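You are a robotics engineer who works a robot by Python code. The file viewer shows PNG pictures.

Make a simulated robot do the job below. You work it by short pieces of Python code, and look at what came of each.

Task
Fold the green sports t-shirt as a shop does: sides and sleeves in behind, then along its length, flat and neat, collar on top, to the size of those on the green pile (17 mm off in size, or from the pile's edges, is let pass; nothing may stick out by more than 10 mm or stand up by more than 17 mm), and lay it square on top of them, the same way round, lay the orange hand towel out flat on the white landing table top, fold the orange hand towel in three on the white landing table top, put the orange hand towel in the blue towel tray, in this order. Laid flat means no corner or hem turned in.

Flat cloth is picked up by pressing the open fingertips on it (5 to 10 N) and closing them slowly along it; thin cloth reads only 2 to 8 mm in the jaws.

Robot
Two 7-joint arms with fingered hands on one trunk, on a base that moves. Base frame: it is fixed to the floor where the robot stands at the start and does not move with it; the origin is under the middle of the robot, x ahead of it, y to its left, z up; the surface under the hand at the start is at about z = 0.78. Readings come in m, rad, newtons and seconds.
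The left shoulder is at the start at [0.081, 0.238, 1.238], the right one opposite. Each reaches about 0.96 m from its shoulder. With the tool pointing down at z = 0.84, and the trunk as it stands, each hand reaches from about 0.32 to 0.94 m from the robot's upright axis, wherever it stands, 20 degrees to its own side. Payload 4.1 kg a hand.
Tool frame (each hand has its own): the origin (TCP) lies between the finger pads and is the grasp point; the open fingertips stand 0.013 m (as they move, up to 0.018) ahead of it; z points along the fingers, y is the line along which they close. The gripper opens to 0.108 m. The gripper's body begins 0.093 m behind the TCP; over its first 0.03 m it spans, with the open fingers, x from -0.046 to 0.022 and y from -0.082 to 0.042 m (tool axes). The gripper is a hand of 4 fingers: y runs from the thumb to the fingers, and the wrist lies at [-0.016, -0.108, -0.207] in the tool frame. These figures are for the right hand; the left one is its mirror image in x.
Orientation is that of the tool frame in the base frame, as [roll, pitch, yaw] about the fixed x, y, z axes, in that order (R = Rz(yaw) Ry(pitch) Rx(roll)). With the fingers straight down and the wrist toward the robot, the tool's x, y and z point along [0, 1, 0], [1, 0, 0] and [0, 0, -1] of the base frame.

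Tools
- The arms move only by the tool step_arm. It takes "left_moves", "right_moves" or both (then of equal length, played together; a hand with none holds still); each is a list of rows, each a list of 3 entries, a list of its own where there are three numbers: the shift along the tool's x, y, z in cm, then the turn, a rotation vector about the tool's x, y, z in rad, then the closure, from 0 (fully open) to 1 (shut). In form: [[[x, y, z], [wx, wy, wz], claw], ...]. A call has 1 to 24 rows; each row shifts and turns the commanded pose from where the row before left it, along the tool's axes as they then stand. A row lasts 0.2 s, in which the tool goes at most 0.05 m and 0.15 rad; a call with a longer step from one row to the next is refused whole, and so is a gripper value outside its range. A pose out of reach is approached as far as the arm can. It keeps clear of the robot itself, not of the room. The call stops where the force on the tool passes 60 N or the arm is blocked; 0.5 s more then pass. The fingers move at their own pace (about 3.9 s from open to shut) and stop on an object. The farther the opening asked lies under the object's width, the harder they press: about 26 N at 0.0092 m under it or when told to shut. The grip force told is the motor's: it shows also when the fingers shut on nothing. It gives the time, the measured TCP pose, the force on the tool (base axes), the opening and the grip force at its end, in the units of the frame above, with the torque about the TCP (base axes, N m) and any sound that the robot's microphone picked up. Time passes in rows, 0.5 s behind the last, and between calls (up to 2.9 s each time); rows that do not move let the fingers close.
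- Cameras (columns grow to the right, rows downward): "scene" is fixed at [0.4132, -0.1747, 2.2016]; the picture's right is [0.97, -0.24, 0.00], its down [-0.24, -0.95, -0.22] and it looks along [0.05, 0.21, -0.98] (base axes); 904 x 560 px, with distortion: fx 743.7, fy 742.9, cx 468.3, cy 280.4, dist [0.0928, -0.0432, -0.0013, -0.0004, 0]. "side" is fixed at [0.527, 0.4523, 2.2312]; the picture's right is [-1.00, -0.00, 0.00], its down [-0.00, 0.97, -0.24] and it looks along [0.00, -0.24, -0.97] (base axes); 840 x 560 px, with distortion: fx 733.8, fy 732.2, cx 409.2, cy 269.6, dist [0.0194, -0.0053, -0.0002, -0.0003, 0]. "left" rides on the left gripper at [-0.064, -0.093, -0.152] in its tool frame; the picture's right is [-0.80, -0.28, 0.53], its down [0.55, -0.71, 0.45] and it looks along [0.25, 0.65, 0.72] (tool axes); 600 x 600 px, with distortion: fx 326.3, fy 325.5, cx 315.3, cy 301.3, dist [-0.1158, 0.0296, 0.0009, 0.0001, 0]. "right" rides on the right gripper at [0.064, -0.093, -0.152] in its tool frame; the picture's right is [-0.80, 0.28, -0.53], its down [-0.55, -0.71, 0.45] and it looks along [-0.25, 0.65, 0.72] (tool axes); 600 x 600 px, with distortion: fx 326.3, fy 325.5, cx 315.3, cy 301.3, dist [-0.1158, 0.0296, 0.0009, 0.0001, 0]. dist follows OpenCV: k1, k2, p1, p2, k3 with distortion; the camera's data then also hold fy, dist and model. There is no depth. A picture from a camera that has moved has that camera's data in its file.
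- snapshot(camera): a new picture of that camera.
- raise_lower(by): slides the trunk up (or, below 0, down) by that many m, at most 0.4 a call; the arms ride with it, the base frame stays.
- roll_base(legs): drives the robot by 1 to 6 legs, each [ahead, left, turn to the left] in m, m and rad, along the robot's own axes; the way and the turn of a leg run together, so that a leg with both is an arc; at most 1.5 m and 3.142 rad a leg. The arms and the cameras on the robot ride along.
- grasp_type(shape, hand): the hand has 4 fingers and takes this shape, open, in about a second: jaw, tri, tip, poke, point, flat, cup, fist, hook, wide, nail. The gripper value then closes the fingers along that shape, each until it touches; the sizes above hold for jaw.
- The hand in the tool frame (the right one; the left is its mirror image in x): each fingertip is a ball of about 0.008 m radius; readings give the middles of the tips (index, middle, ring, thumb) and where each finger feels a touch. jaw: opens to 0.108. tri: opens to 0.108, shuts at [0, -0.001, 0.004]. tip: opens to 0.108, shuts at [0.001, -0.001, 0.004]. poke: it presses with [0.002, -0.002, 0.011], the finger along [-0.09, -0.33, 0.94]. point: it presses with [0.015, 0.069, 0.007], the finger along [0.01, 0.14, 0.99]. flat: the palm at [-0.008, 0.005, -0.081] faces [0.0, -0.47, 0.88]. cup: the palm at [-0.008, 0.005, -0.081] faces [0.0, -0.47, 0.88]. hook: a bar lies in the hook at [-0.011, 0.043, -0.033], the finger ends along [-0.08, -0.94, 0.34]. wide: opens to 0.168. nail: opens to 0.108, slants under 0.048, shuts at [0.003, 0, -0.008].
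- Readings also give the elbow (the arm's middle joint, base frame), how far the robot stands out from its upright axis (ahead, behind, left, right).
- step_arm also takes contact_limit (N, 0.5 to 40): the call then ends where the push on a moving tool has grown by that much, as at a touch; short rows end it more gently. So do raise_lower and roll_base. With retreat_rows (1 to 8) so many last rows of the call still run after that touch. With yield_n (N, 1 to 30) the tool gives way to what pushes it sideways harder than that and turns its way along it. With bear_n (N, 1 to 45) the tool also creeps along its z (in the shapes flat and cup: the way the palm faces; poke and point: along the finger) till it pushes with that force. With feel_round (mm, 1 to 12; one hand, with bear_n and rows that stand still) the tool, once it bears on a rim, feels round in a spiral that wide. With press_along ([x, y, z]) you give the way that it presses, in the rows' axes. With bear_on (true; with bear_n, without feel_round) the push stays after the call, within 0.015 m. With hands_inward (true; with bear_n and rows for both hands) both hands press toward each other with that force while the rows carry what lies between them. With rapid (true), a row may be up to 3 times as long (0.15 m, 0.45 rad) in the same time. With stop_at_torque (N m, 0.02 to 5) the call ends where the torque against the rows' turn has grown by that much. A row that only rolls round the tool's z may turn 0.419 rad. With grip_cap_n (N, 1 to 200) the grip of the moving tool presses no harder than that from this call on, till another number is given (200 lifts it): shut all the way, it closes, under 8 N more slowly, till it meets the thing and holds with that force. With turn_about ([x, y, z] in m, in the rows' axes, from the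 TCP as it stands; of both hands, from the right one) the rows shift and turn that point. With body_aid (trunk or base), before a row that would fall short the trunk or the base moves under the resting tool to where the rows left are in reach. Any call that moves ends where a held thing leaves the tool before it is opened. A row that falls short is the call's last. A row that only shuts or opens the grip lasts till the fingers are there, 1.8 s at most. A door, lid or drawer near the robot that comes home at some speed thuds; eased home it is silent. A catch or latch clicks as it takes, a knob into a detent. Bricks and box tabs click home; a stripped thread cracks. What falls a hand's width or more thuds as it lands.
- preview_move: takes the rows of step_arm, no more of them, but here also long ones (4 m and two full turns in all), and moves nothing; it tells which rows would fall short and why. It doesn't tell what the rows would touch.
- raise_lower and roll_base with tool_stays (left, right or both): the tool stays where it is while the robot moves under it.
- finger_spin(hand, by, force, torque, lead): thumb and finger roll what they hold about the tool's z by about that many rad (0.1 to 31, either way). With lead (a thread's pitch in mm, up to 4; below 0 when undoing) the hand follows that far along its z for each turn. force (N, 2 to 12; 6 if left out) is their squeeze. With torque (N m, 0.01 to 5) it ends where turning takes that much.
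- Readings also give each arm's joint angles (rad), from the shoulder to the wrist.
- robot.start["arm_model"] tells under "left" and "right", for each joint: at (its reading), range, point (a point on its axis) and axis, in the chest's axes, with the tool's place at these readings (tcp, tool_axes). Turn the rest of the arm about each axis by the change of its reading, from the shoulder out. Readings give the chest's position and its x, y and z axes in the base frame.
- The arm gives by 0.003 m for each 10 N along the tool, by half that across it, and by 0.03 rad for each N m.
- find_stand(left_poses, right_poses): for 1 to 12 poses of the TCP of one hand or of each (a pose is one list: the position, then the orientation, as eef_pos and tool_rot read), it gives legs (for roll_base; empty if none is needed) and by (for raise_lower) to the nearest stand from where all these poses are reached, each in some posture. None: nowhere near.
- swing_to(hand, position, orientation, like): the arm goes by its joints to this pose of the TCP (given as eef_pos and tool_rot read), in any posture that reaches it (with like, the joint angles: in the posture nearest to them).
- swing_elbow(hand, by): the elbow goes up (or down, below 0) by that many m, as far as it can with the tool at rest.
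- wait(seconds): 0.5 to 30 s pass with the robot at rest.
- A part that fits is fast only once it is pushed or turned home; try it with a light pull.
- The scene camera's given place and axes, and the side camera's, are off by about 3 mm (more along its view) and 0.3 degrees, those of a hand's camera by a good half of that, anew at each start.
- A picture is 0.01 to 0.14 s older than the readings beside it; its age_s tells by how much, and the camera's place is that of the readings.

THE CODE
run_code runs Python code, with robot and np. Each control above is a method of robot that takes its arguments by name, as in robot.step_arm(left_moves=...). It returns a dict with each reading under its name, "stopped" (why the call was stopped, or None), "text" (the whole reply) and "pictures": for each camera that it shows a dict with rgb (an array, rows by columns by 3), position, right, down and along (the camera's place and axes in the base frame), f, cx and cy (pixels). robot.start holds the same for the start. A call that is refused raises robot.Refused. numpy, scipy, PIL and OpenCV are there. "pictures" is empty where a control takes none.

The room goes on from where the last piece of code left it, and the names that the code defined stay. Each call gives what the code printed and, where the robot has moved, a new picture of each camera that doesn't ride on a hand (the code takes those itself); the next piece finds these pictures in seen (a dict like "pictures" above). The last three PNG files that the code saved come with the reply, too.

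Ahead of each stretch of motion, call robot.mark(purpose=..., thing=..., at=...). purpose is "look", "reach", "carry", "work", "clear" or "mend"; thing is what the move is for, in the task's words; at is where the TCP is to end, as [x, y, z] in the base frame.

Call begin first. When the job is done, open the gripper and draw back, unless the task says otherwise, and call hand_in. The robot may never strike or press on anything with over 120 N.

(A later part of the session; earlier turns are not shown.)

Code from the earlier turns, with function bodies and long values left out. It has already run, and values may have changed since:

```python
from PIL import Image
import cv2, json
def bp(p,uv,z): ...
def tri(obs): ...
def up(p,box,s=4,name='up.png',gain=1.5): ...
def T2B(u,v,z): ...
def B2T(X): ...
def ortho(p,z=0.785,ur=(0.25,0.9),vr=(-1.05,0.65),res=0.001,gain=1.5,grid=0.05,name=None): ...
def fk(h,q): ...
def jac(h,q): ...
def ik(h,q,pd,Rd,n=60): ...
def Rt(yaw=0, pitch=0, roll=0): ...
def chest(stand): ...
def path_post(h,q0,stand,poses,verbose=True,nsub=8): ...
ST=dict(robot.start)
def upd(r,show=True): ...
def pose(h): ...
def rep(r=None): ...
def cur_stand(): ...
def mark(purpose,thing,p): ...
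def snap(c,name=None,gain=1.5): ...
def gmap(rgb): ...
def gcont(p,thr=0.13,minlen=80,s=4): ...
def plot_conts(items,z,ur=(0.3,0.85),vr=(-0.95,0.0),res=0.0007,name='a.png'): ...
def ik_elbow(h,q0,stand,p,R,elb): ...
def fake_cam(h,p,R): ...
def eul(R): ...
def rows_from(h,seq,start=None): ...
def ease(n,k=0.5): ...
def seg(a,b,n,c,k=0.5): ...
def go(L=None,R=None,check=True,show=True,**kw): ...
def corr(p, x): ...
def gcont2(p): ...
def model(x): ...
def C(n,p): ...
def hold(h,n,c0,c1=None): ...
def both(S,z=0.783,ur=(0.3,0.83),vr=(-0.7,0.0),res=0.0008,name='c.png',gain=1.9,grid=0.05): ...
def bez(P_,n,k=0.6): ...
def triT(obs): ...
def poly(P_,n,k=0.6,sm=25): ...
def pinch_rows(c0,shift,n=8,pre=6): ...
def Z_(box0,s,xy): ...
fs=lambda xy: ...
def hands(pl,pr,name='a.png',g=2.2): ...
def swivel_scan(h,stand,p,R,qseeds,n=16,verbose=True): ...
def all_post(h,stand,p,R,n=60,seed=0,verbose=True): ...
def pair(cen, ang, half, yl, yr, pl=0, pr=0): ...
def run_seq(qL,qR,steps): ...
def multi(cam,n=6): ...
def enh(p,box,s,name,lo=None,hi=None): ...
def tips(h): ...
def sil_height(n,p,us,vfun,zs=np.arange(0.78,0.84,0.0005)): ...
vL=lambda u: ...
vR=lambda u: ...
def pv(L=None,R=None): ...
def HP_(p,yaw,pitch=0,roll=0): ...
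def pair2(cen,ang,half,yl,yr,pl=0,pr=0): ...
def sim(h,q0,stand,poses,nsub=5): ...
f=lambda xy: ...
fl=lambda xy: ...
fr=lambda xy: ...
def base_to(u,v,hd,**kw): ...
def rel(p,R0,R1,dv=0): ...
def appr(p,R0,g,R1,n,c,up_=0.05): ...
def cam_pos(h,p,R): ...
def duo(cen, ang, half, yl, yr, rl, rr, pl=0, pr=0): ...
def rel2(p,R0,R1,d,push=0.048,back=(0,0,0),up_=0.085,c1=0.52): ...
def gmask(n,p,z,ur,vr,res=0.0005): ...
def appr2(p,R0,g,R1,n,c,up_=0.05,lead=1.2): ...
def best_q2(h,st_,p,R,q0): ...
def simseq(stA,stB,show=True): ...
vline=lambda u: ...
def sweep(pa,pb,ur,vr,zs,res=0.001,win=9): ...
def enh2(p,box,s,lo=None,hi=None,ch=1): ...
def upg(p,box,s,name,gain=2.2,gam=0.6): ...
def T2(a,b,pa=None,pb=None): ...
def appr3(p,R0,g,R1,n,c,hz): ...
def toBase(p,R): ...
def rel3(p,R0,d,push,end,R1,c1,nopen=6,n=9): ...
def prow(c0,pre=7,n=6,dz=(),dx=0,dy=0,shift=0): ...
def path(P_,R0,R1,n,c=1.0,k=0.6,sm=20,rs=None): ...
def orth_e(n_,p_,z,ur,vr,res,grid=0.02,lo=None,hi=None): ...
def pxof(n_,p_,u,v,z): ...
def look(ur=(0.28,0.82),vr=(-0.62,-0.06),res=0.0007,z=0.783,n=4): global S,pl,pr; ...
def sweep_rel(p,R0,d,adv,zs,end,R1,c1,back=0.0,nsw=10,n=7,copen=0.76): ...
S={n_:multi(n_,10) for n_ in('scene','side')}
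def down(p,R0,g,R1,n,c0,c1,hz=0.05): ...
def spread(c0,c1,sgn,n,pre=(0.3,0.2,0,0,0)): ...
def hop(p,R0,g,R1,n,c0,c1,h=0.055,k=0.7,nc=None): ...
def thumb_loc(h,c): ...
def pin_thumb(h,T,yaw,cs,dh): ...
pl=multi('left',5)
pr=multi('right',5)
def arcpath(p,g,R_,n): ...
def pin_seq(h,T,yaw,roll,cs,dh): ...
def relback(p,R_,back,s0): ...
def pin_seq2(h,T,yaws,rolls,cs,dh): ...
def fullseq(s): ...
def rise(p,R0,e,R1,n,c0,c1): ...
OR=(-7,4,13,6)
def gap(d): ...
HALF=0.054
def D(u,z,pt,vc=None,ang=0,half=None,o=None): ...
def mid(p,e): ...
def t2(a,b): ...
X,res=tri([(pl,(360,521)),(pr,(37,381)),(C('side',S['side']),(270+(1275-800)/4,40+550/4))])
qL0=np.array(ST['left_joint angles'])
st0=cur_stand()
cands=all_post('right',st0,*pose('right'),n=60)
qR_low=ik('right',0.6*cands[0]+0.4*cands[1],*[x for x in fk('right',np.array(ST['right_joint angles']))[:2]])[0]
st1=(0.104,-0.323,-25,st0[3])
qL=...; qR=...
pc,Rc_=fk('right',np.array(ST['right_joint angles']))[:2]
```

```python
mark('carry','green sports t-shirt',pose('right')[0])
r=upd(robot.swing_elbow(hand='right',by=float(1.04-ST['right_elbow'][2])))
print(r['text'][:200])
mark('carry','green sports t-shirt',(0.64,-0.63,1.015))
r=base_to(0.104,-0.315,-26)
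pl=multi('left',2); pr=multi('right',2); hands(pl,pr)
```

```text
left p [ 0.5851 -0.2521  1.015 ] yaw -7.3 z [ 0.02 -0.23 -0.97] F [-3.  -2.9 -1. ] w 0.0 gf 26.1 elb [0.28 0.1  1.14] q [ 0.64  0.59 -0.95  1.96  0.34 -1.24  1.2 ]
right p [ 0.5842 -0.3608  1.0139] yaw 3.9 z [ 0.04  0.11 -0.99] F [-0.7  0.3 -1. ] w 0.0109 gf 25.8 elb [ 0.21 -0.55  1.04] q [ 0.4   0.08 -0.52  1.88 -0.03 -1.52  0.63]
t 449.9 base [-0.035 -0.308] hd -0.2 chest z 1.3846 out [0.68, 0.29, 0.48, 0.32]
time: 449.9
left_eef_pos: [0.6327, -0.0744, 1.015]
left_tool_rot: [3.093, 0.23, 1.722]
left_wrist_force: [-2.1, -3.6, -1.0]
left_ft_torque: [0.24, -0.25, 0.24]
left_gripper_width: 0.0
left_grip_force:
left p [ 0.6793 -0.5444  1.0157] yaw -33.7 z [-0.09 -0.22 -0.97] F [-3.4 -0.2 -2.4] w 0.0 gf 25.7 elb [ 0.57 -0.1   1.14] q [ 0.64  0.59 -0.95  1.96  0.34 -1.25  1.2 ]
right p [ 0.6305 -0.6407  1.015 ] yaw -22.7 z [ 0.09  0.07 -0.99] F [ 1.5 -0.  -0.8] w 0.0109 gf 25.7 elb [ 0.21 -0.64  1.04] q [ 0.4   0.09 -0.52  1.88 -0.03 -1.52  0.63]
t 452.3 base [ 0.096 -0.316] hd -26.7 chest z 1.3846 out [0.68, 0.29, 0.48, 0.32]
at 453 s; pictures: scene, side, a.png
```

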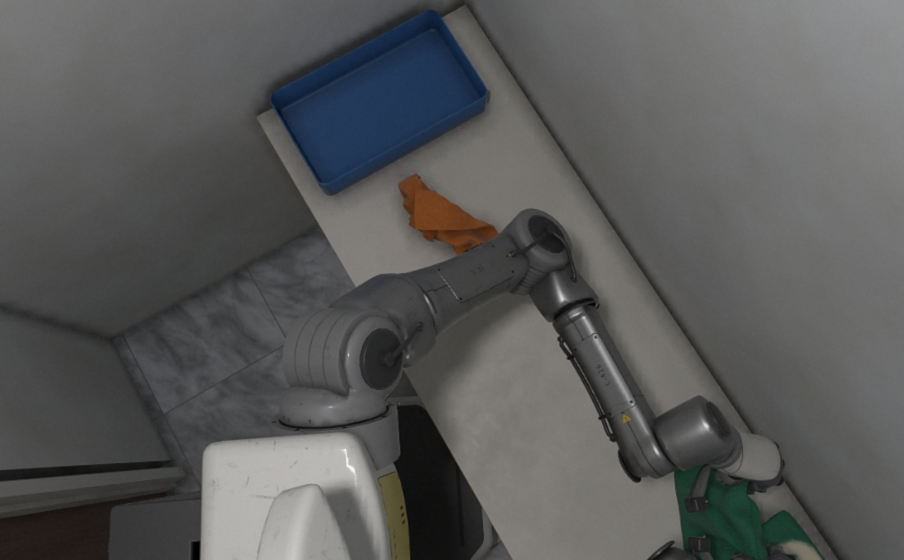

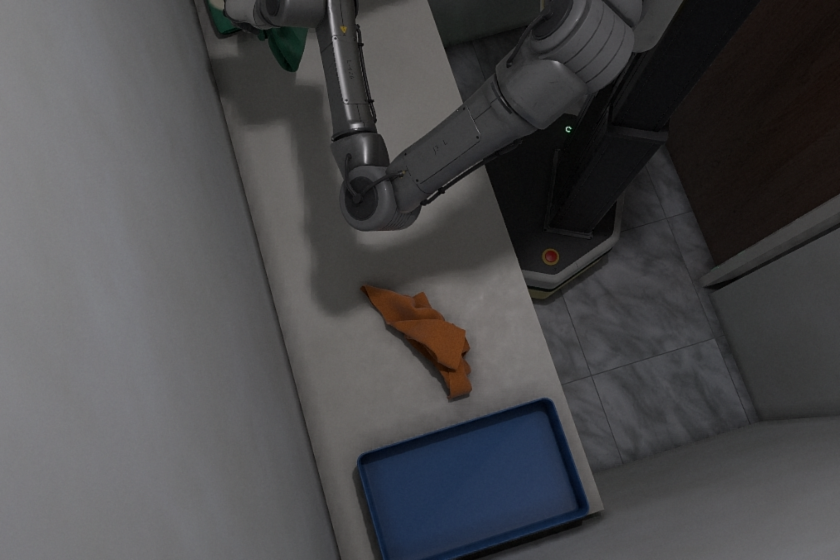

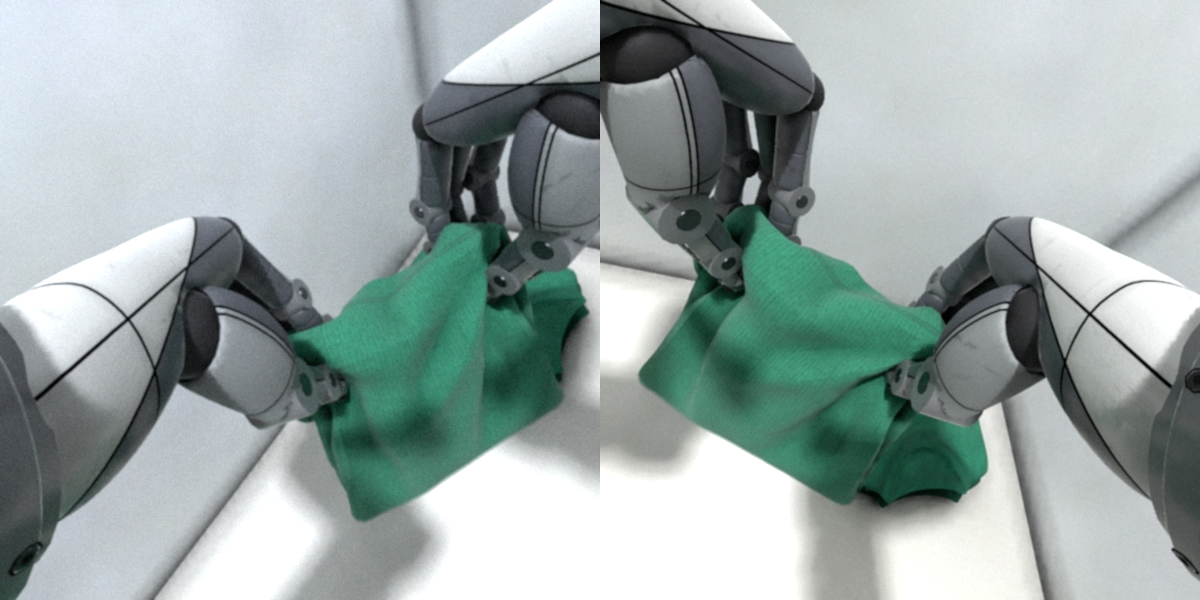

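```python
def duo_seq(keys,n,k=0.6,sm=25,c=1.0,o=None):
    # keys: rows of (u,v,z,ang,pitch,half)
    Q=poly(keys,n,k,sm); L_=[];R_=[]
    for q in Q:
        a,b=duo(q[:3],q[3],q[5],*(OR if o is None else o),q[4],q[4]); L_.append((a[0],a[1],c)); R_.append((b[0],b[1],c))
    return L_,R_
def duo_now():
    (pL,RL),(pR,RR)=pose('left'),pose('right'); d=pL-pR
    return np.r_[(pL+pR)/2,np.degrees(np.arctan2(-d[0],d[1]))],np.linalg.norm(d)/2
cn,hf=duo_now(); print(cn,hf)
keys=[(*cn,3,HALF),(0.69,-0.70,1.01,-8,20,HALF),(0.765,-0.759,0.99,2,40,HALF)]
sL,sR=duo_seq(keys,20,0.8,60)
print(max(np.linalg.norm(x[1]) for x in rows_from('left',sL)),min(np.linalg.norm(cam_pos('left',a[0],a[1])-cam_pos('right',b[0],b[1])) for a,b in zip(sL,sR)))
mark('carry','green sports t-shirt',sR[-1][0])
r=go(L=sL,R=sR,contact_limit=None) if False else go(L=sL,R=sR)
pl=multi('left',3); pr=multi('right',3); hands(pl,pr)
```

```text
[  0.65491141  -0.59254638   1.01535    -26.83842761] 0.05401115625498123
0.06155872485394592 0.05225664575825739
left p [ 0.7629 -0.7053  0.9902] yaw -5.0 z [ 0.6  -0.28 -0.75] F [-1.   0.5 -1.2] w 0.0 gf 26.3 elb [ 0.5  -0.29  1.12] q [ 0.78  0.06 -1.12  1.   -0.7  -1.18  1.94]
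right p [ 0.768  -0.8155  0.9883] yaw 6.0 z [ 0.63  0.17 -0.76] F [-1.  -0.3 -2.2] w 0.0109 gf 26.1 elb [ 0.22 -0.83  1.16] q [ 0.7   0.59 -0.76  1.26  1.4  -0.16 -0.44]
t 458.2 base [ 0.096 -0.316] hd -26.7 chest z 1.385 out [0.86, 0.29, 0.3, 0.49]
{"left joints allow a turn about the tool's z of": [3.491, -0.873], "right joints allow a turn about the tool's z of": [0.0, 0.0]}
at 459 s; pictures: scene, side, a.png
```

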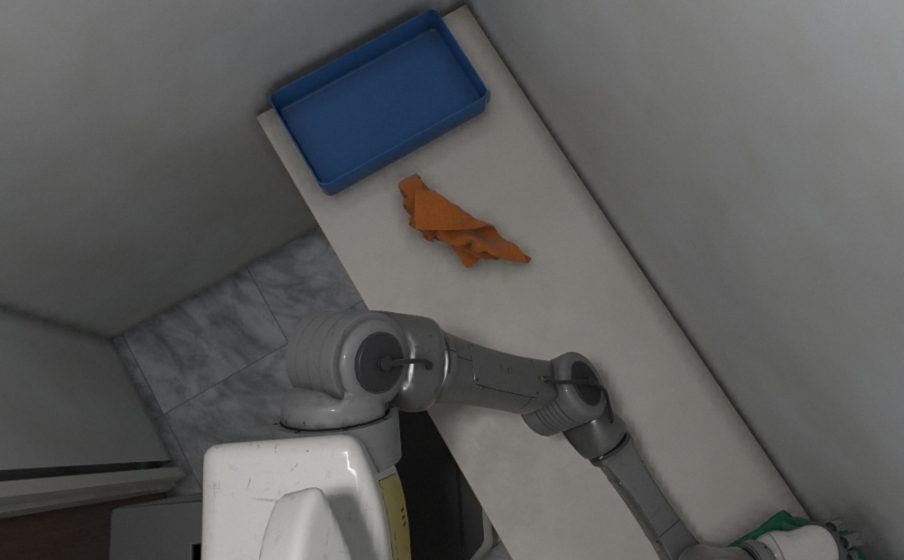

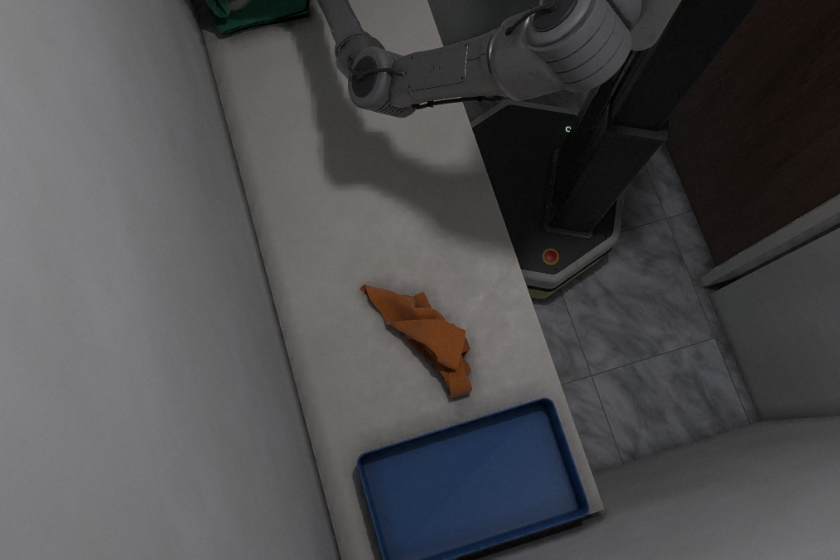

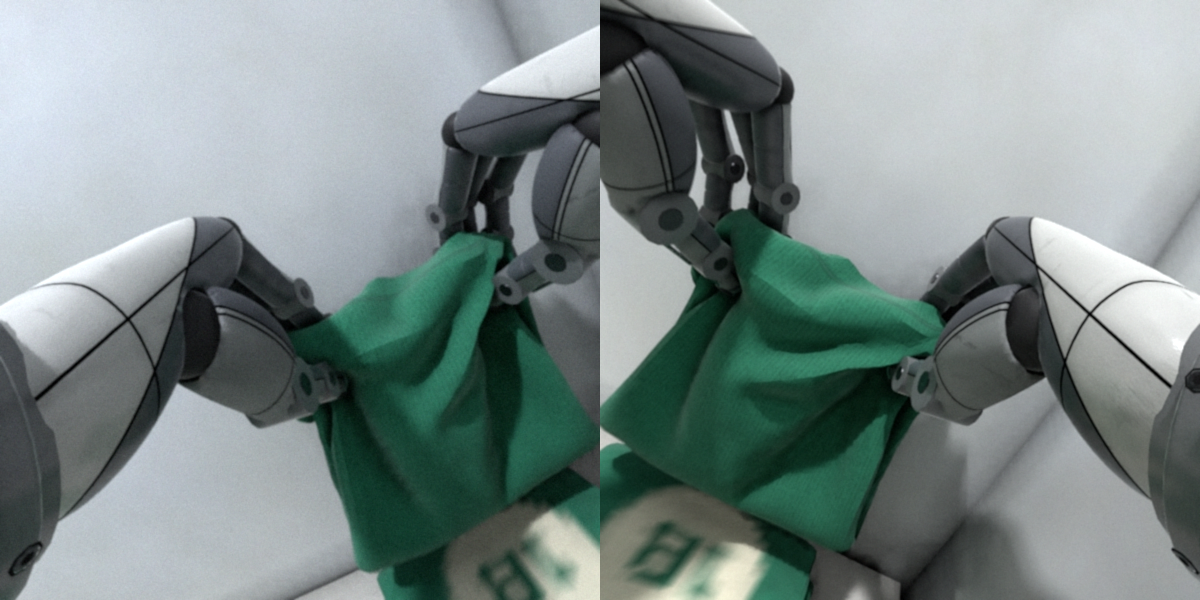

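```python
rep()
print('L corner',t2((361,568),(-1,418)))
print('R corner',t2((603,442),(247,549)))
ims=[]
pile=[(0.787,-0.667,0.82),(0.787,-0.843,0.82),(0.787,-0.755,0.82)]
for n_,p_,box in (('left',pl,(300,300,600,600)),('right',pr,(0,300,300,600))):
    im=upg(p_,box,3,None,gain=3.0,gam=0.6).copy()
    for i,q in enumerate(pile):
        x,y=(pxof(n_,p_,*q)-box[:2])*3; cv2.circle(im,(int(x),int(y)),5,(255,0,0),1); cv2.putText(im,str(i),(int(x)+5,int(y)),0,0.5,(255,0,0),1)
    ims.append(im)
Image.fromarray(np.hstack(ims)).save('a.png')
```

```text
left p [ 0.7629 -0.7053  0.9902] yaw -5.0 z [ 0.6  -0.28 -0.75] F [-1.   0.5 -1.2] w 0.0 gf 26.3 elb [ 0.5  -0.29  1.12] q [ 0.78  0.06 -1.12  1.   -0.7  -1.18  1.94]
right p [ 0.768  -0.8155  0.9883] yaw 6.0 z [ 0.63  0.17 -0.76] F [-1.  -0.3 -2.2] w 0.0109 gf 26.1 elb [ 0.22 -0.83  1.16] q [ 0.7   0.59 -0.76  1.26  1.4  -0.16 -0.44]
t 458.2 base [ 0.096 -0.316] hd -26.7 chest z 1.385 out [0.86, 0.29, 0.3, 0.49]
L corner (array([ 0.7566, -0.6662,  0.8523]), [array([-1.2, -3.8]), array([-3.5,  3. ])])
R corner (array([ 0.7426, -0.8402,  0.8714]), [array([-5.3, -7.8]), array([-5. ,  8.1])])
at 459 s; pictures: a.png
```

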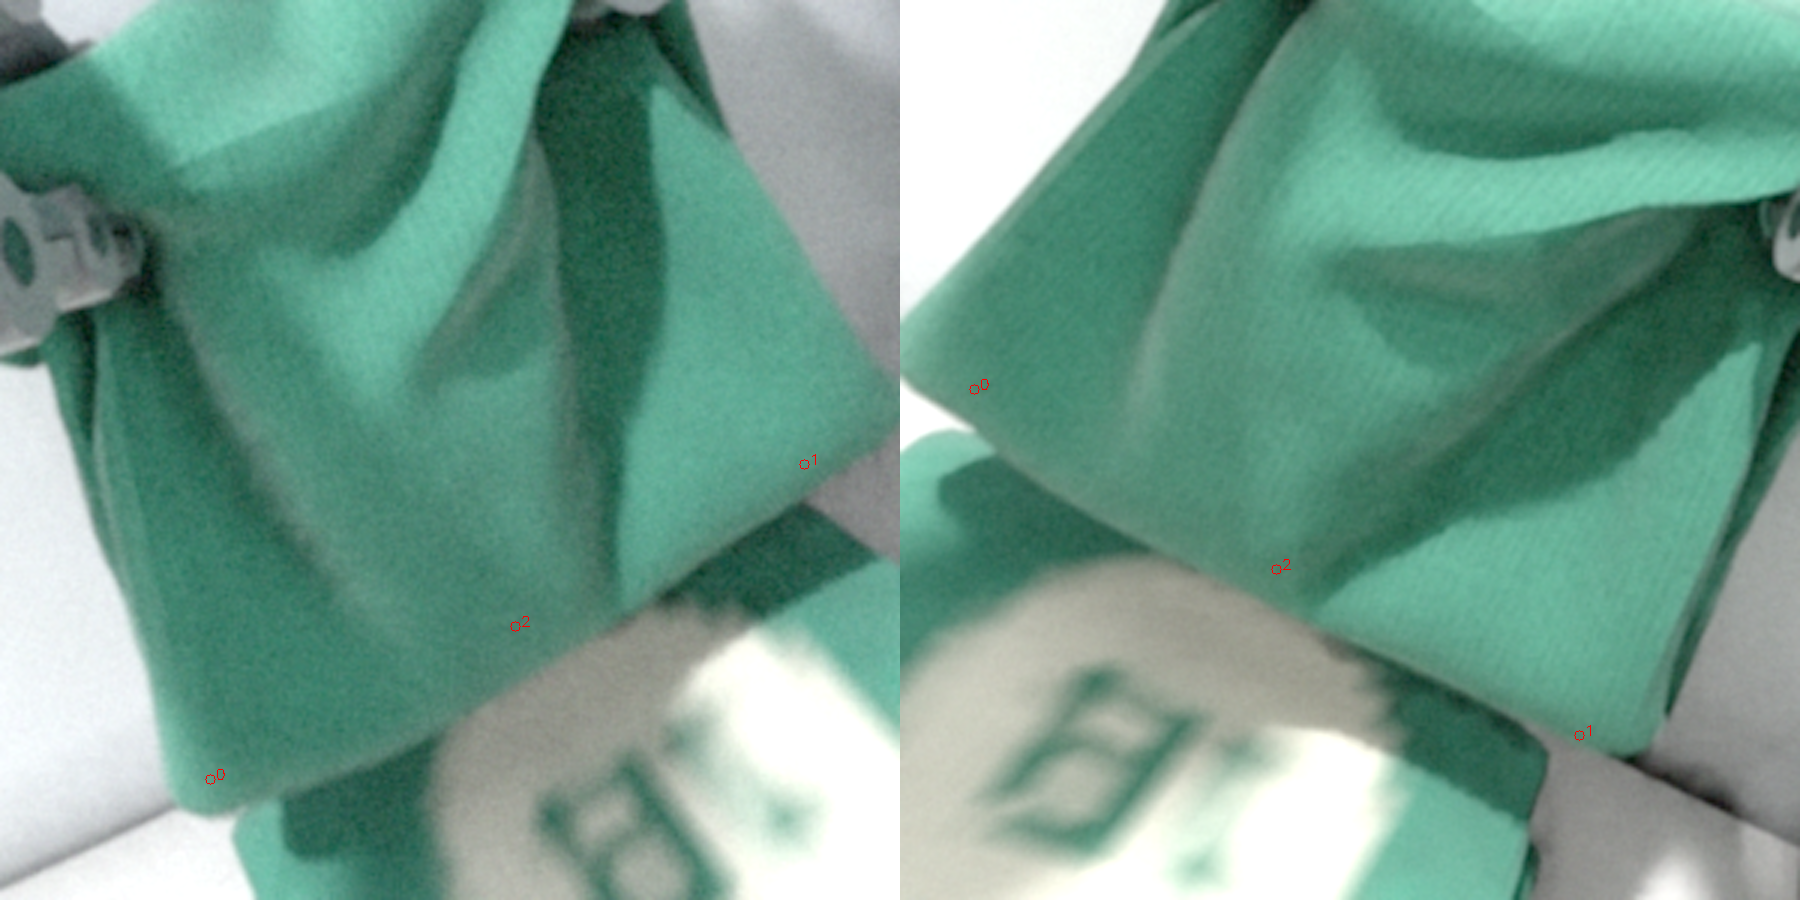

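```python
mark('carry','green sports t-shirt',(0.787,-0.815,0.945))
r=upd(robot.swing_elbow(hand='right',by=-0.045))
cn,hf=duo_now(); print(cn,hf)
keys=[(*cn,40,HALF),(0.782,-0.761,0.975,2.5,48,HALF),(0.785,-0.761,0.944,3,52,HALF)]
sL,sR=duo_seq(keys,10,0.7,50)
r=go(L=sL,R=sR)
def zoom2(boxL=(300,300,600,600),boxR=(0,300,300,600),s=3,pts=(),gain=3.0,name='b.png'):
    ims=[]
    for n_,p_,box in (('left',pl,boxL),('right',pr,boxR)):
        im=upg(p_,box,s,None,gain=gain,gam=0.6).copy()
        for i,q in enumerate(pts):
            x,y=(pxof(n_,p_,*q)-box[:2])*s; cv2.circle(im,(int(x),int(y)),5,(255,0,0),1); cv2.putText(im,str(i),(int(x)+5,int(y)),0,0.5,(255,0,0),1)
        ims.append(im)
    Image.fromarray(np.hstack(ims)).save(name)
pl=multi('left',3); pr=multi('right',3); hands(pl,pr); zoom2(pts=pile)
```

```text
left p [ 0.7631 -0.7055  0.9899] yaw -5.0 z [ 0.6  -0.28 -0.75] F [-1.2  0.5 -2.1] w 0.0 gf 26.2 elb [ 0.5  -0.29  1.12] q [ 0.78  0.06 -1.12  1.   -0.7  -1.18  1.94]
right p [ 0.7672 -0.8147  0.9895] yaw 5.9 z [ 0.63  0.17 -0.76] F [-1.5 -0.5 -2.5] w 0.0109 gf 25.9 elb [ 0.22 -0.78  1.11] q [ 0.6   0.41 -0.39  1.26  1.28 -0.42 -0.63]
t 459.9 base [ 0.096 -0.316] hd -26.7 chest z 1.3849 out [0.86, 0.29, 0.31, 0.44]
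[ 0.76517948 -0.76013327  0.9897      2.13336164] 0.05464526511967892
left p [ 0.7828 -0.7068  0.9444] yaw -4.1 z [ 0.75 -0.27 -0.6 ] F [-1.9  1.3 -2.8] w 0.0 gf 25.8 elb [ 0.48 -0.34  1.13] q [ 0.86 -0.05 -1.4   0.54 -0.79 -1.18  2.36]
right p [ 0.7879 -0.8138  0.9446] yaw 7.1 z [ 0.76  0.2  -0.62] F [-1.  -2.1 -1.4] w 0.0105 gf 25.9 elb [ 0.28 -0.73  1.12] q [ 0.68  0.23  0.03  0.8   1.9  -0.67 -1.65]
t 463.2 base [ 0.096 -0.316] hd -26.7 chest z 1.3845 out [0.88, 0.29, 0.31, 0.36]
{"left joints allow a turn about the tool's z of": [3.316, -0.175], "right joints allow a turn about the tool's z of": [0.349, -0.175]}
at 463 s; pictures: scene, side, a.png, b.png
```

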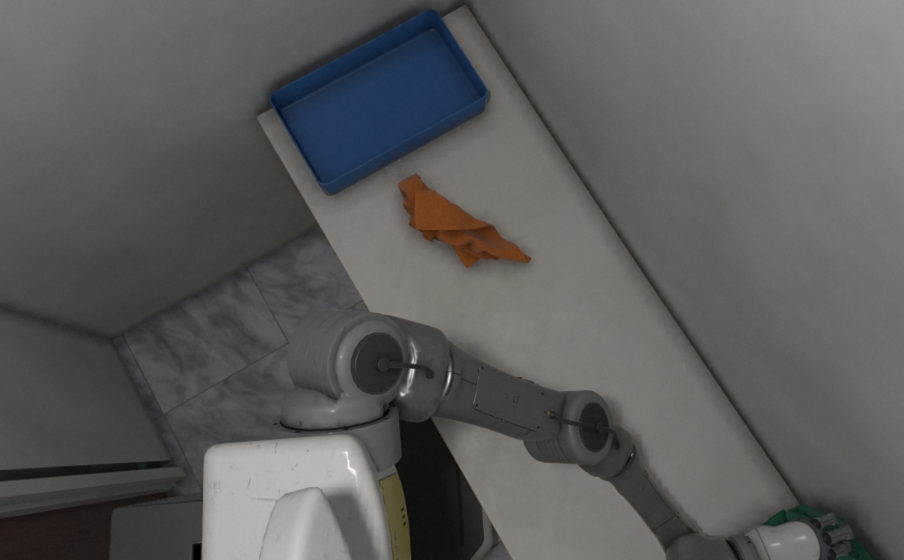

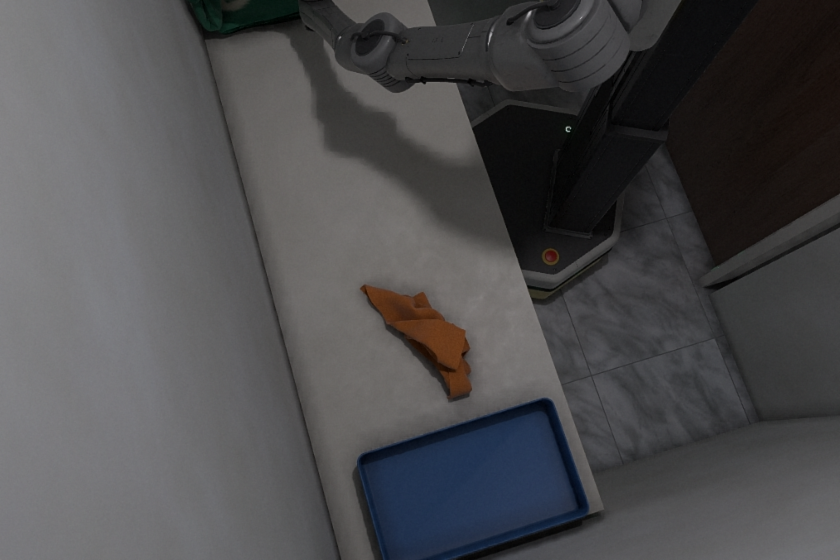

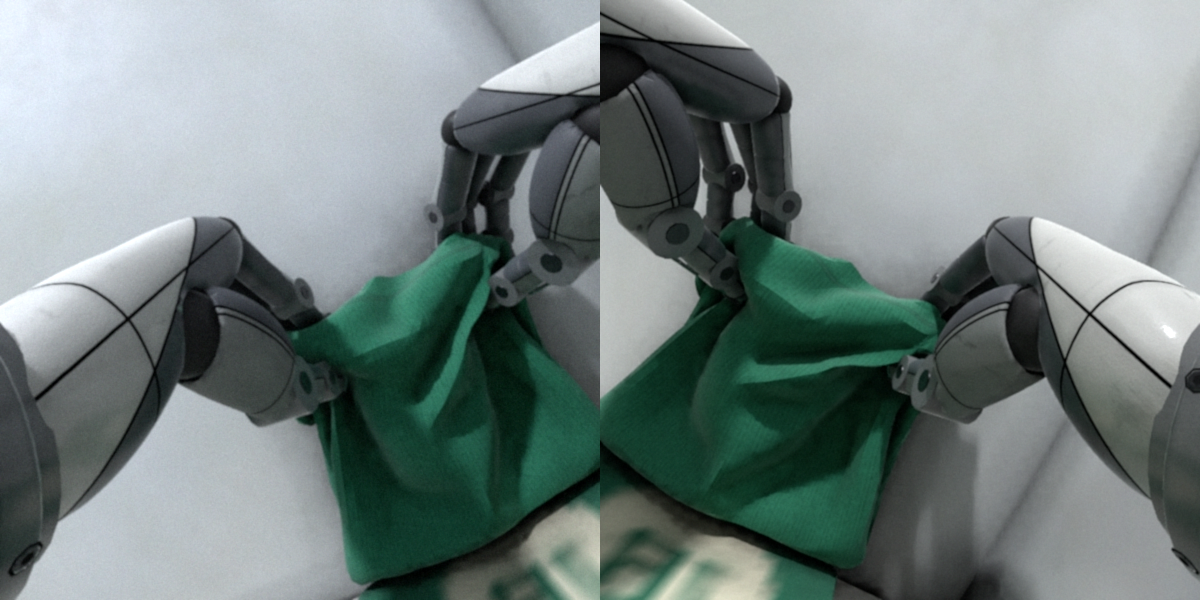

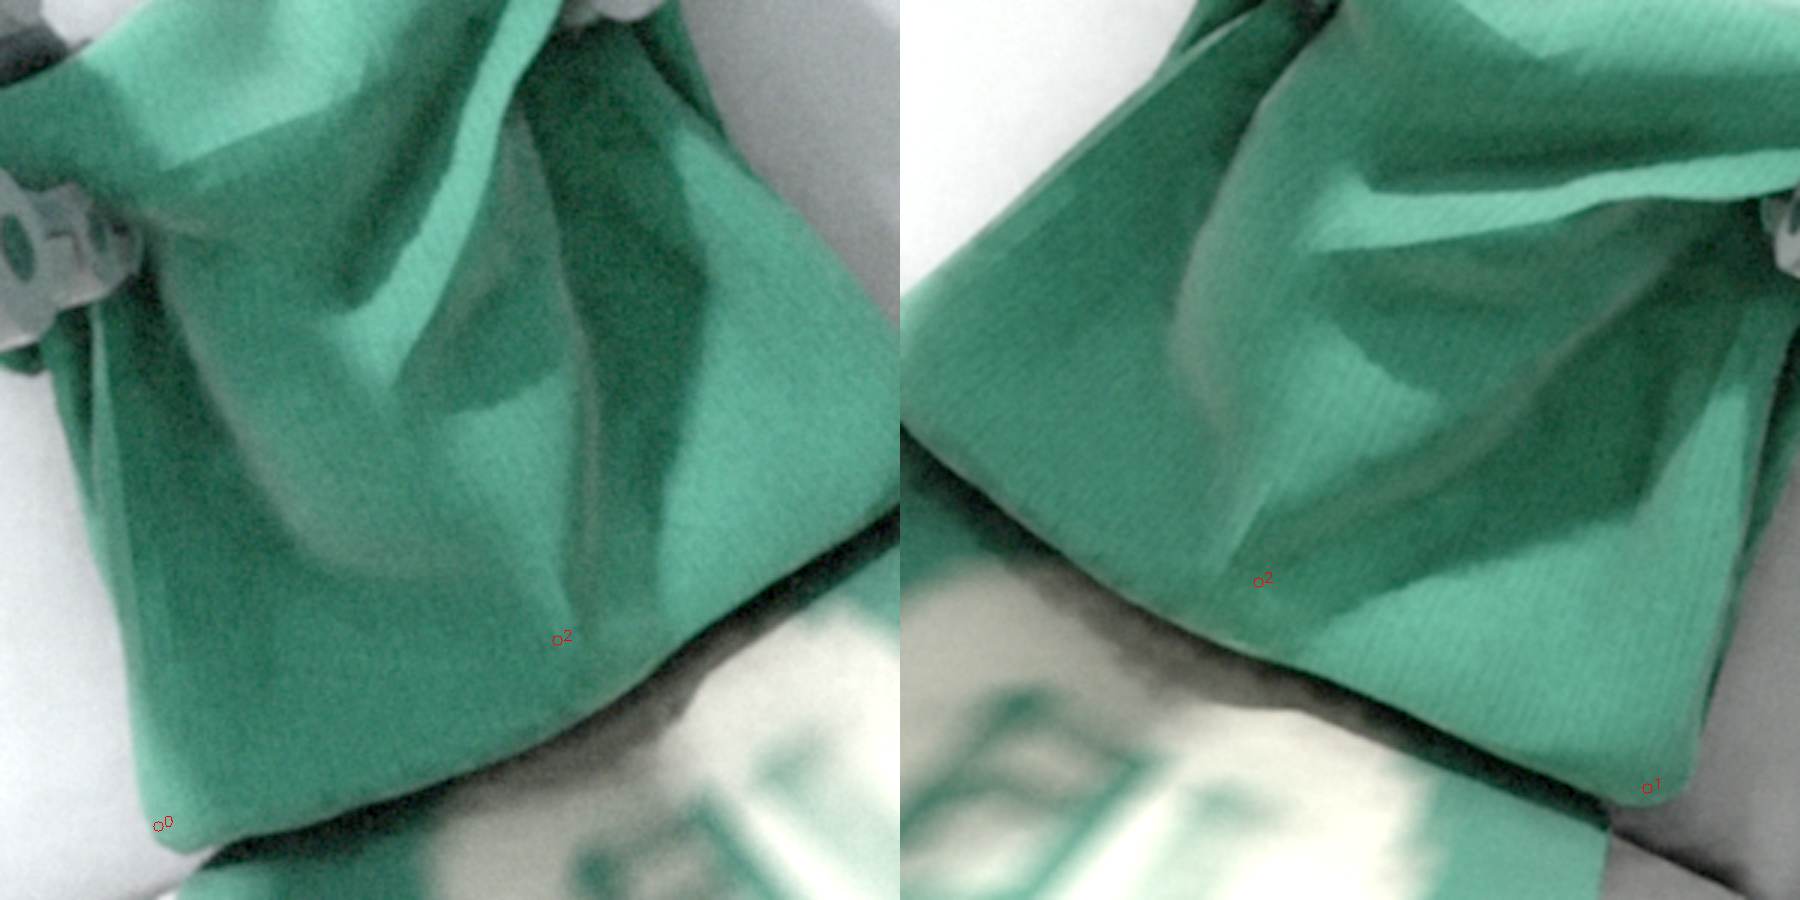

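```python
cn,hf=duo_now(); print(cn,hf)
keys=[(*cn,52,HALF),(0.75,-0.7605,0.940,3.5,48,HALF),(0.712,-0.760,0.919,4.5,42,HALF),(0.682,-0.7595,0.887,5.5,35,HALF),(0.666,-0.759,0.858,6,28,HALF)]
sL,sR=duo_seq(keys,18,0.6,30)
mark('carry','green sports t-shirt',sR[-1][0])
r=go(L=sL,R=sR)
pl=multi('left',3); pr=multi('right',3); hands(pl,pr); 
S={n_:multi(n_,4) for n_ in('scene','side')}
a=upg(S['scene'],(680,440,860,560),5,None,gain=2.6,gam=0.6); b=upg(S['side'],(180,0,360,120),5,None,gain=2.6,gam=0.6)
Image.fromarray(np.hstack([a,b])).save('c.png')
zoom2((250,100,600,450),(0,100,350,450),pts=[(0.787,-0.667,0.84),(0.787,-0.843,0.84),(0.787,-0.755,0.84)],s=2.6 if False else 3)
```

```text
[ 0.78537079 -0.76030902  0.9445      2.74808641] 0.053575880767375184
left p [ 0.6603 -0.7048  0.8578] yaw -1.5 z [ 0.46 -0.23 -0.86] F [-1.6 -1.7 -1.3] w 0.0 gf 26.0 elb [ 0.48 -0.33  1.12] q [ 0.84 -0.04 -1.62  0.87 -0.26 -1.33  2.3 ]
right p [ 0.672  -0.8119  0.8581] yaw 9.8 z [ 0.45  0.19 -0.87] F [ 0.3 -0.9 -0.5] w 0.0088 gf 26.2 elb [ 0.17 -0.78  1.09] q [ 0.47  0.48 -0.48  1.22  1.42 -0.48 -0.78]
t 468.1 base [ 0.096 -0.316] hd -26.7 chest z 1.3849 out [0.78, 0.29, 0.31, 0.47]
{"left joints allow a turn about the tool's z of": [3.142, -0.349], "right joints allow a turn about the tool's z of": [0.0, -0.873]}
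at 468 s; pictures: scene, side, a.png, c.png
```

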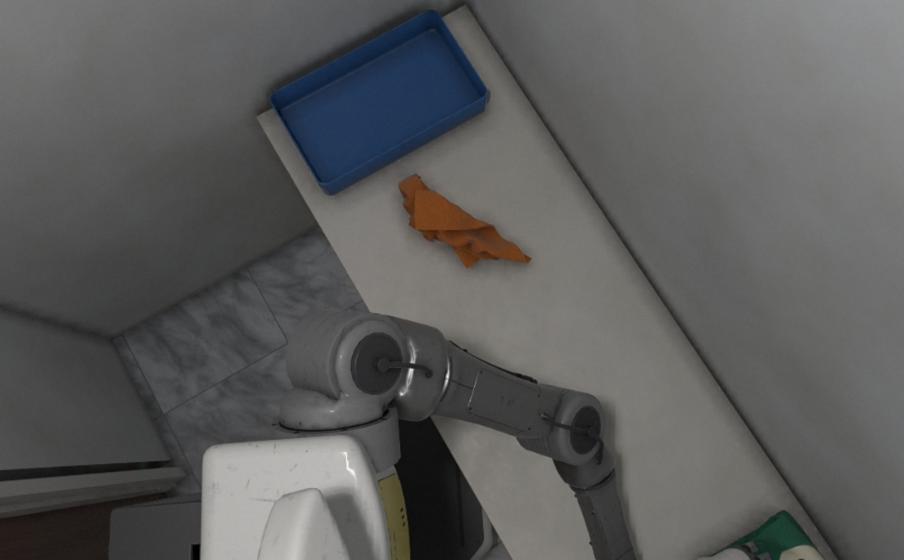

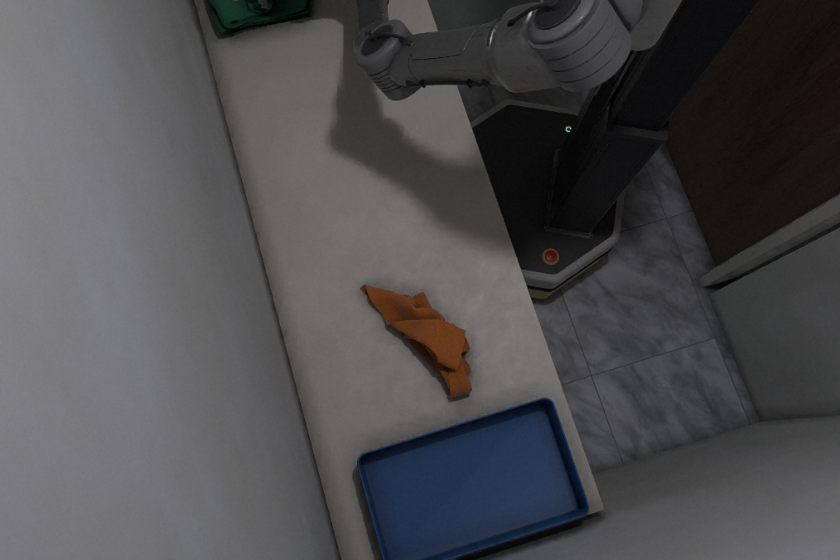

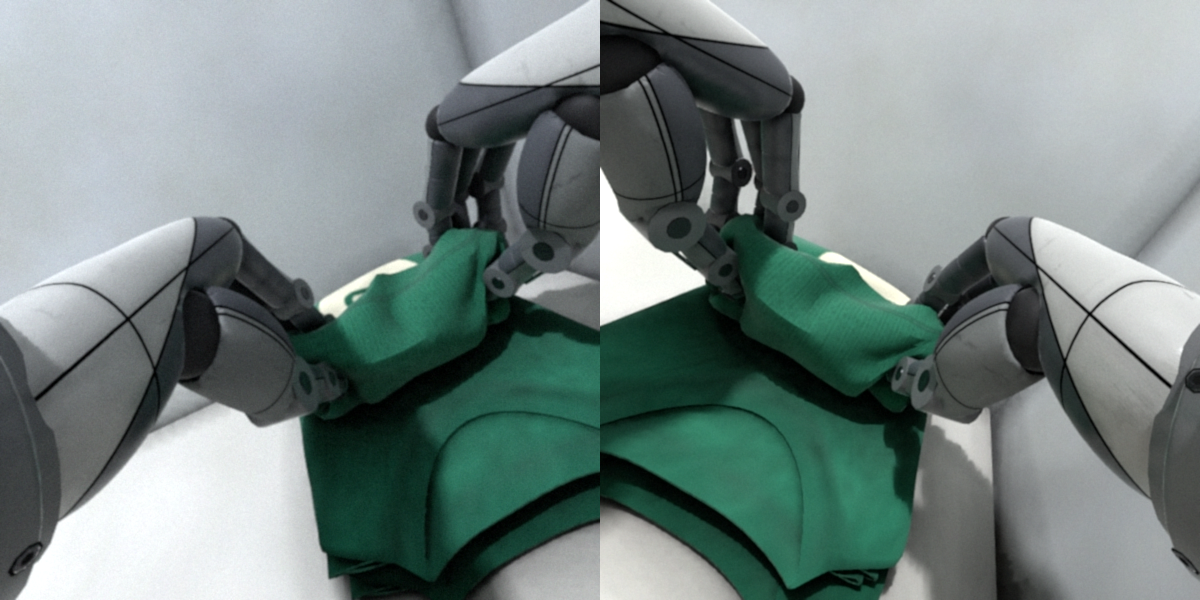

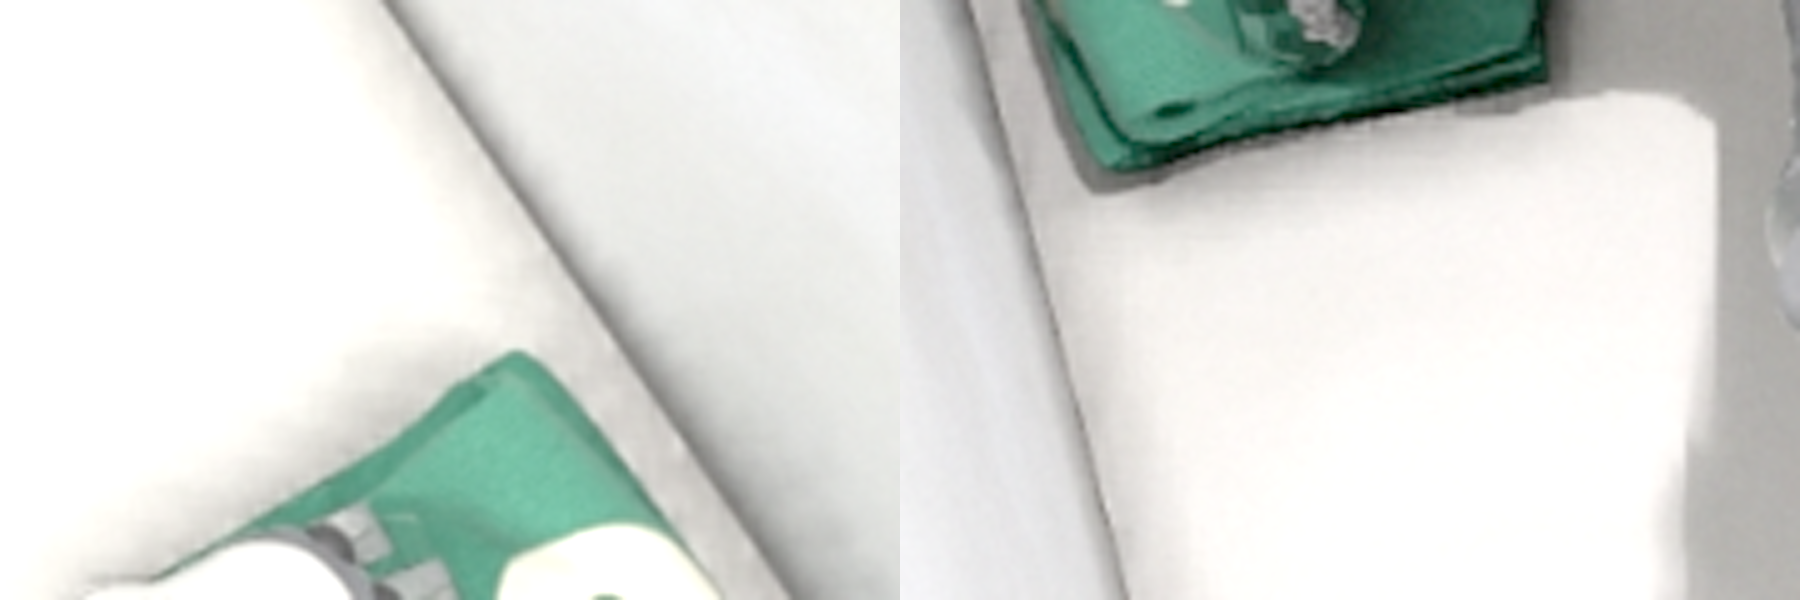

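```python
ims=[]
for z in (0.81,0.835):
    ims.append(np.hstack([orth_e(n_,S[n_],z,(0.55,0.83),(-0.80,-0.62),0.0004,grid=0.02) for n_ in('scene','side')]))
Image.fromarray(np.hstack(ims)).save('c.png')
Image.fromarray(np.hstack([orth_e(n_,p_,0.83,(0.54,0.83),(-0.88,-0.63),0.0004,grid=0.02) for n_,p_ in(('left',pl),('right',pr))])).save('a.png')
print(triT([('scene',S['scene'],(680+515/5,440+352/5)),('side',S['side'],(180+(1125-900)/5,135/5))]))
```

```text
(array([ 0.7659, -0.6603,  0.8399]), [array([-1.8,  0. ]), array([-1.3, -0.5])])
at 468 s; pictures: c.png, a.png
```

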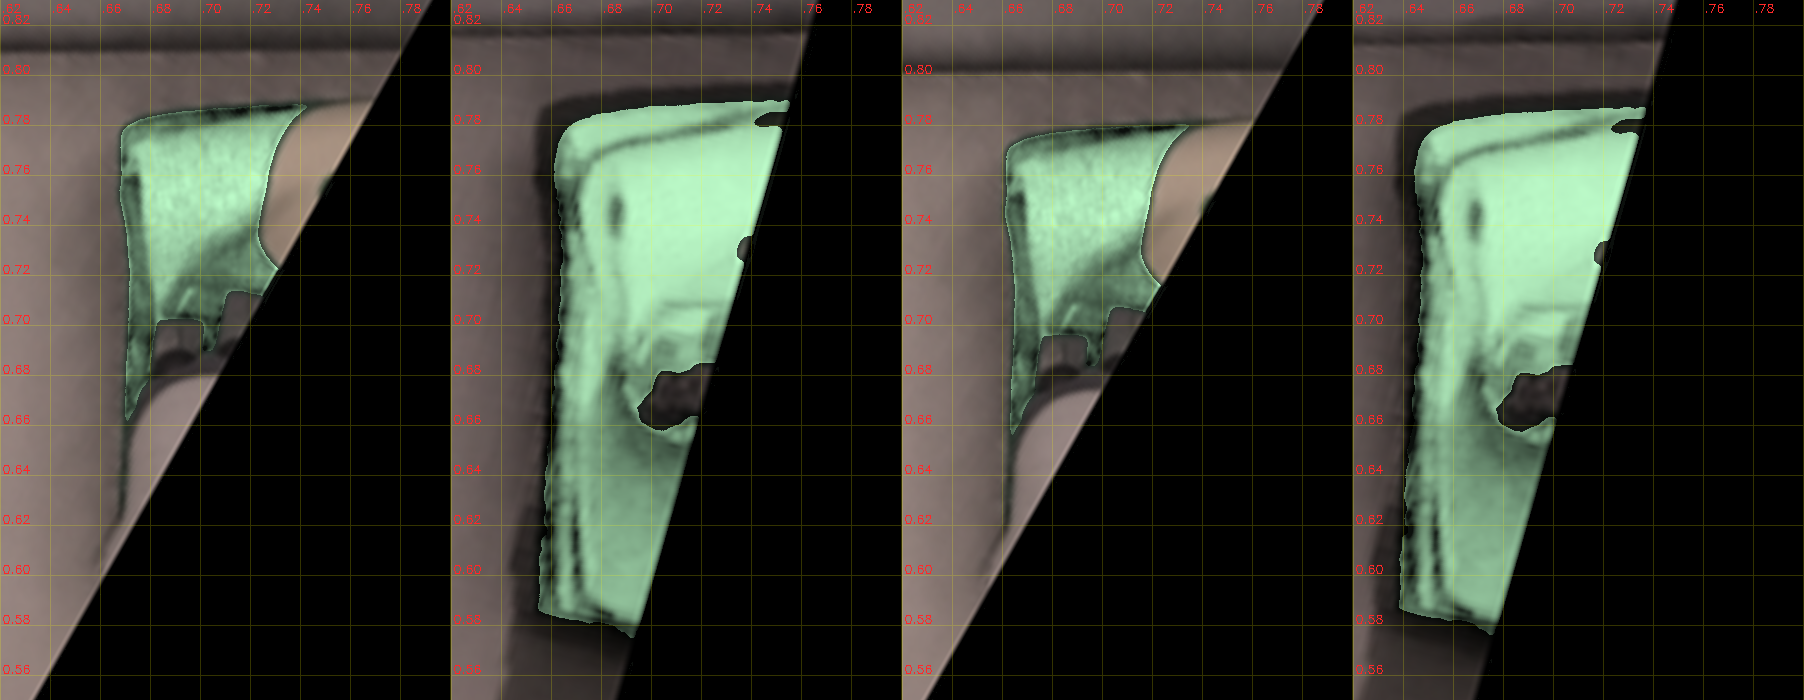

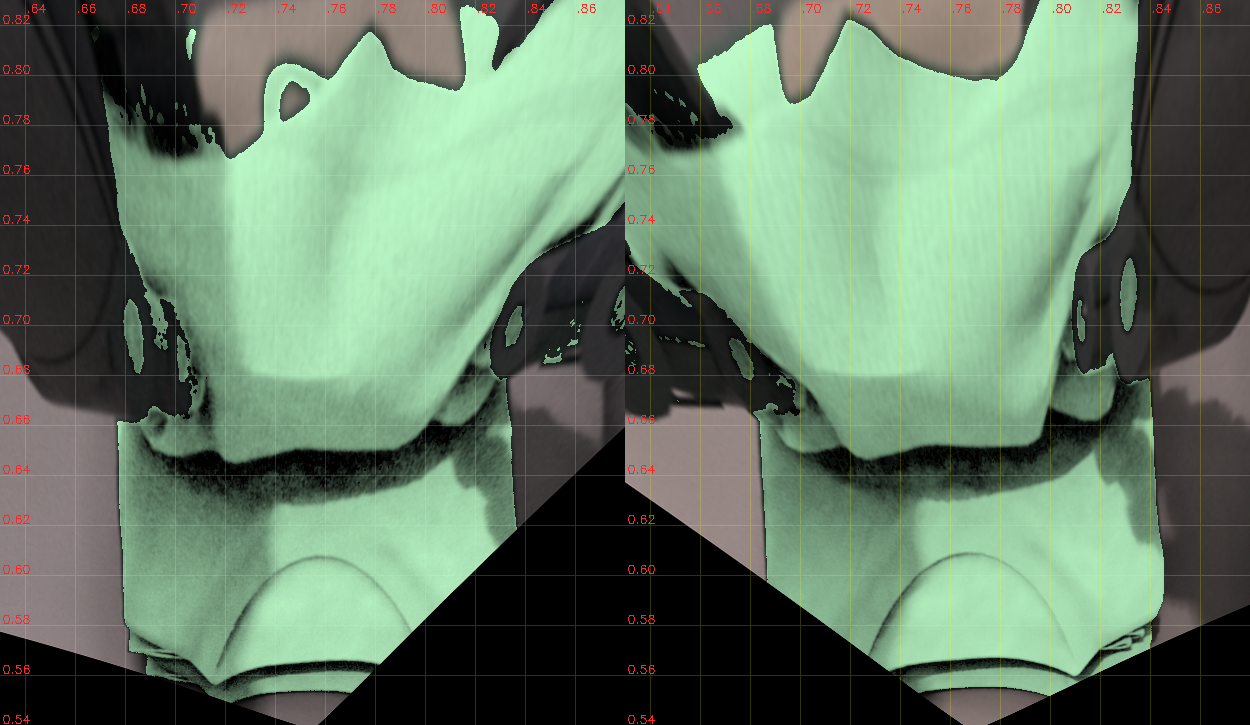

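```python
cn,hf=duo_now(); print(cn,hf)
n=14; sL=[];sR=[]
for i in range(n):
    s=(i+1)/n; e=0.5-0.5*np.cos(np.pi*s); up=min(1,max(0,(i-0.5)/7)); up=0.5-0.5*np.cos(np.pi*up)
    a,b=duo((cn[0]-0.006*e,cn[1],cn[2]+0.020*up),6-3*e,HALF,*OR,28-20*e,28-20*e)
    c=max(0.25,0.93-0.0525*i); sL.append((a[0],a[1],c)); sR.append((b[0],b[1],c))
mark('clear','green sports t-shirt',sR[-1][0])
r=go(L=sL,R=sR)
print(np.round(tips('left'),4)); print(np.round(tips('right'),4))
def plook(z=0.845):
    global S,pl,pr
    pl=multi('left',3); pr=multi('right',3); hands(pl,pr,g=2.6)
    S={n_:multi(n_,4) for n_ in('scene','side')}
    Image.fromarray(np.hstack([orth_e(n_,p_,z,(0.53,0.82),(-0.87,-0.64),0.0004,grid=0.02) for n_,p_ in(('side',S['side']),('left',pl),('right',pr))])).save('c.png')
plook()
```

```text
[ 0.66615619 -0.75836998  0.85795     6.2774918 ] 0.053889215062014
left p [ 0.6574 -0.7044  0.8776] yaw -3.6 z [ 0.12 -0.24 -0.96] F [-3.1  0.9 -0.4] w 0.0763 gf 0.0 elb [ 0.53 -0.3   1.14] q [ 0.89  0.1  -1.46  1.16  0.07 -1.27  2.08]
right p [ 0.6631 -0.8123  0.8772] yaw 7.0 z [ 0.13  0.12 -0.98] F [ 0.  -0.6 -1. ] w 0.0794 gf 0.0 elb [ 0.2  -0.79  1.11] q [ 0.55  0.49 -0.58  1.32  0.9  -0.77 -0.13]
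t 471.4 base [ 0.096 -0.316] hd -26.7 chest z 1.3847 out [0.8, 0.29, 0.3, 0.47]
{"left joints allow a turn about the tool's z of": [2.443, -0.873], "right joints allow a turn about the tool's z of": [0.175, -0.873]}
[[ 0.7029 -0.7171  0.8817]
 [ 0.7039 -0.6983  0.8775]
 [ 0.706  -0.6799  0.8783]
 [ 0.6133 -0.6972  0.8671]]
[[ 0.7079 -0.7981  0.8809]
 [ 0.7108 -0.8154  0.8793]
 [ 0.7133 -0.8348  0.8807]
 [ 0.6193 -0.8222  0.867 ]]
at 473 s; pictures: scene, side, a.png, c.png
```

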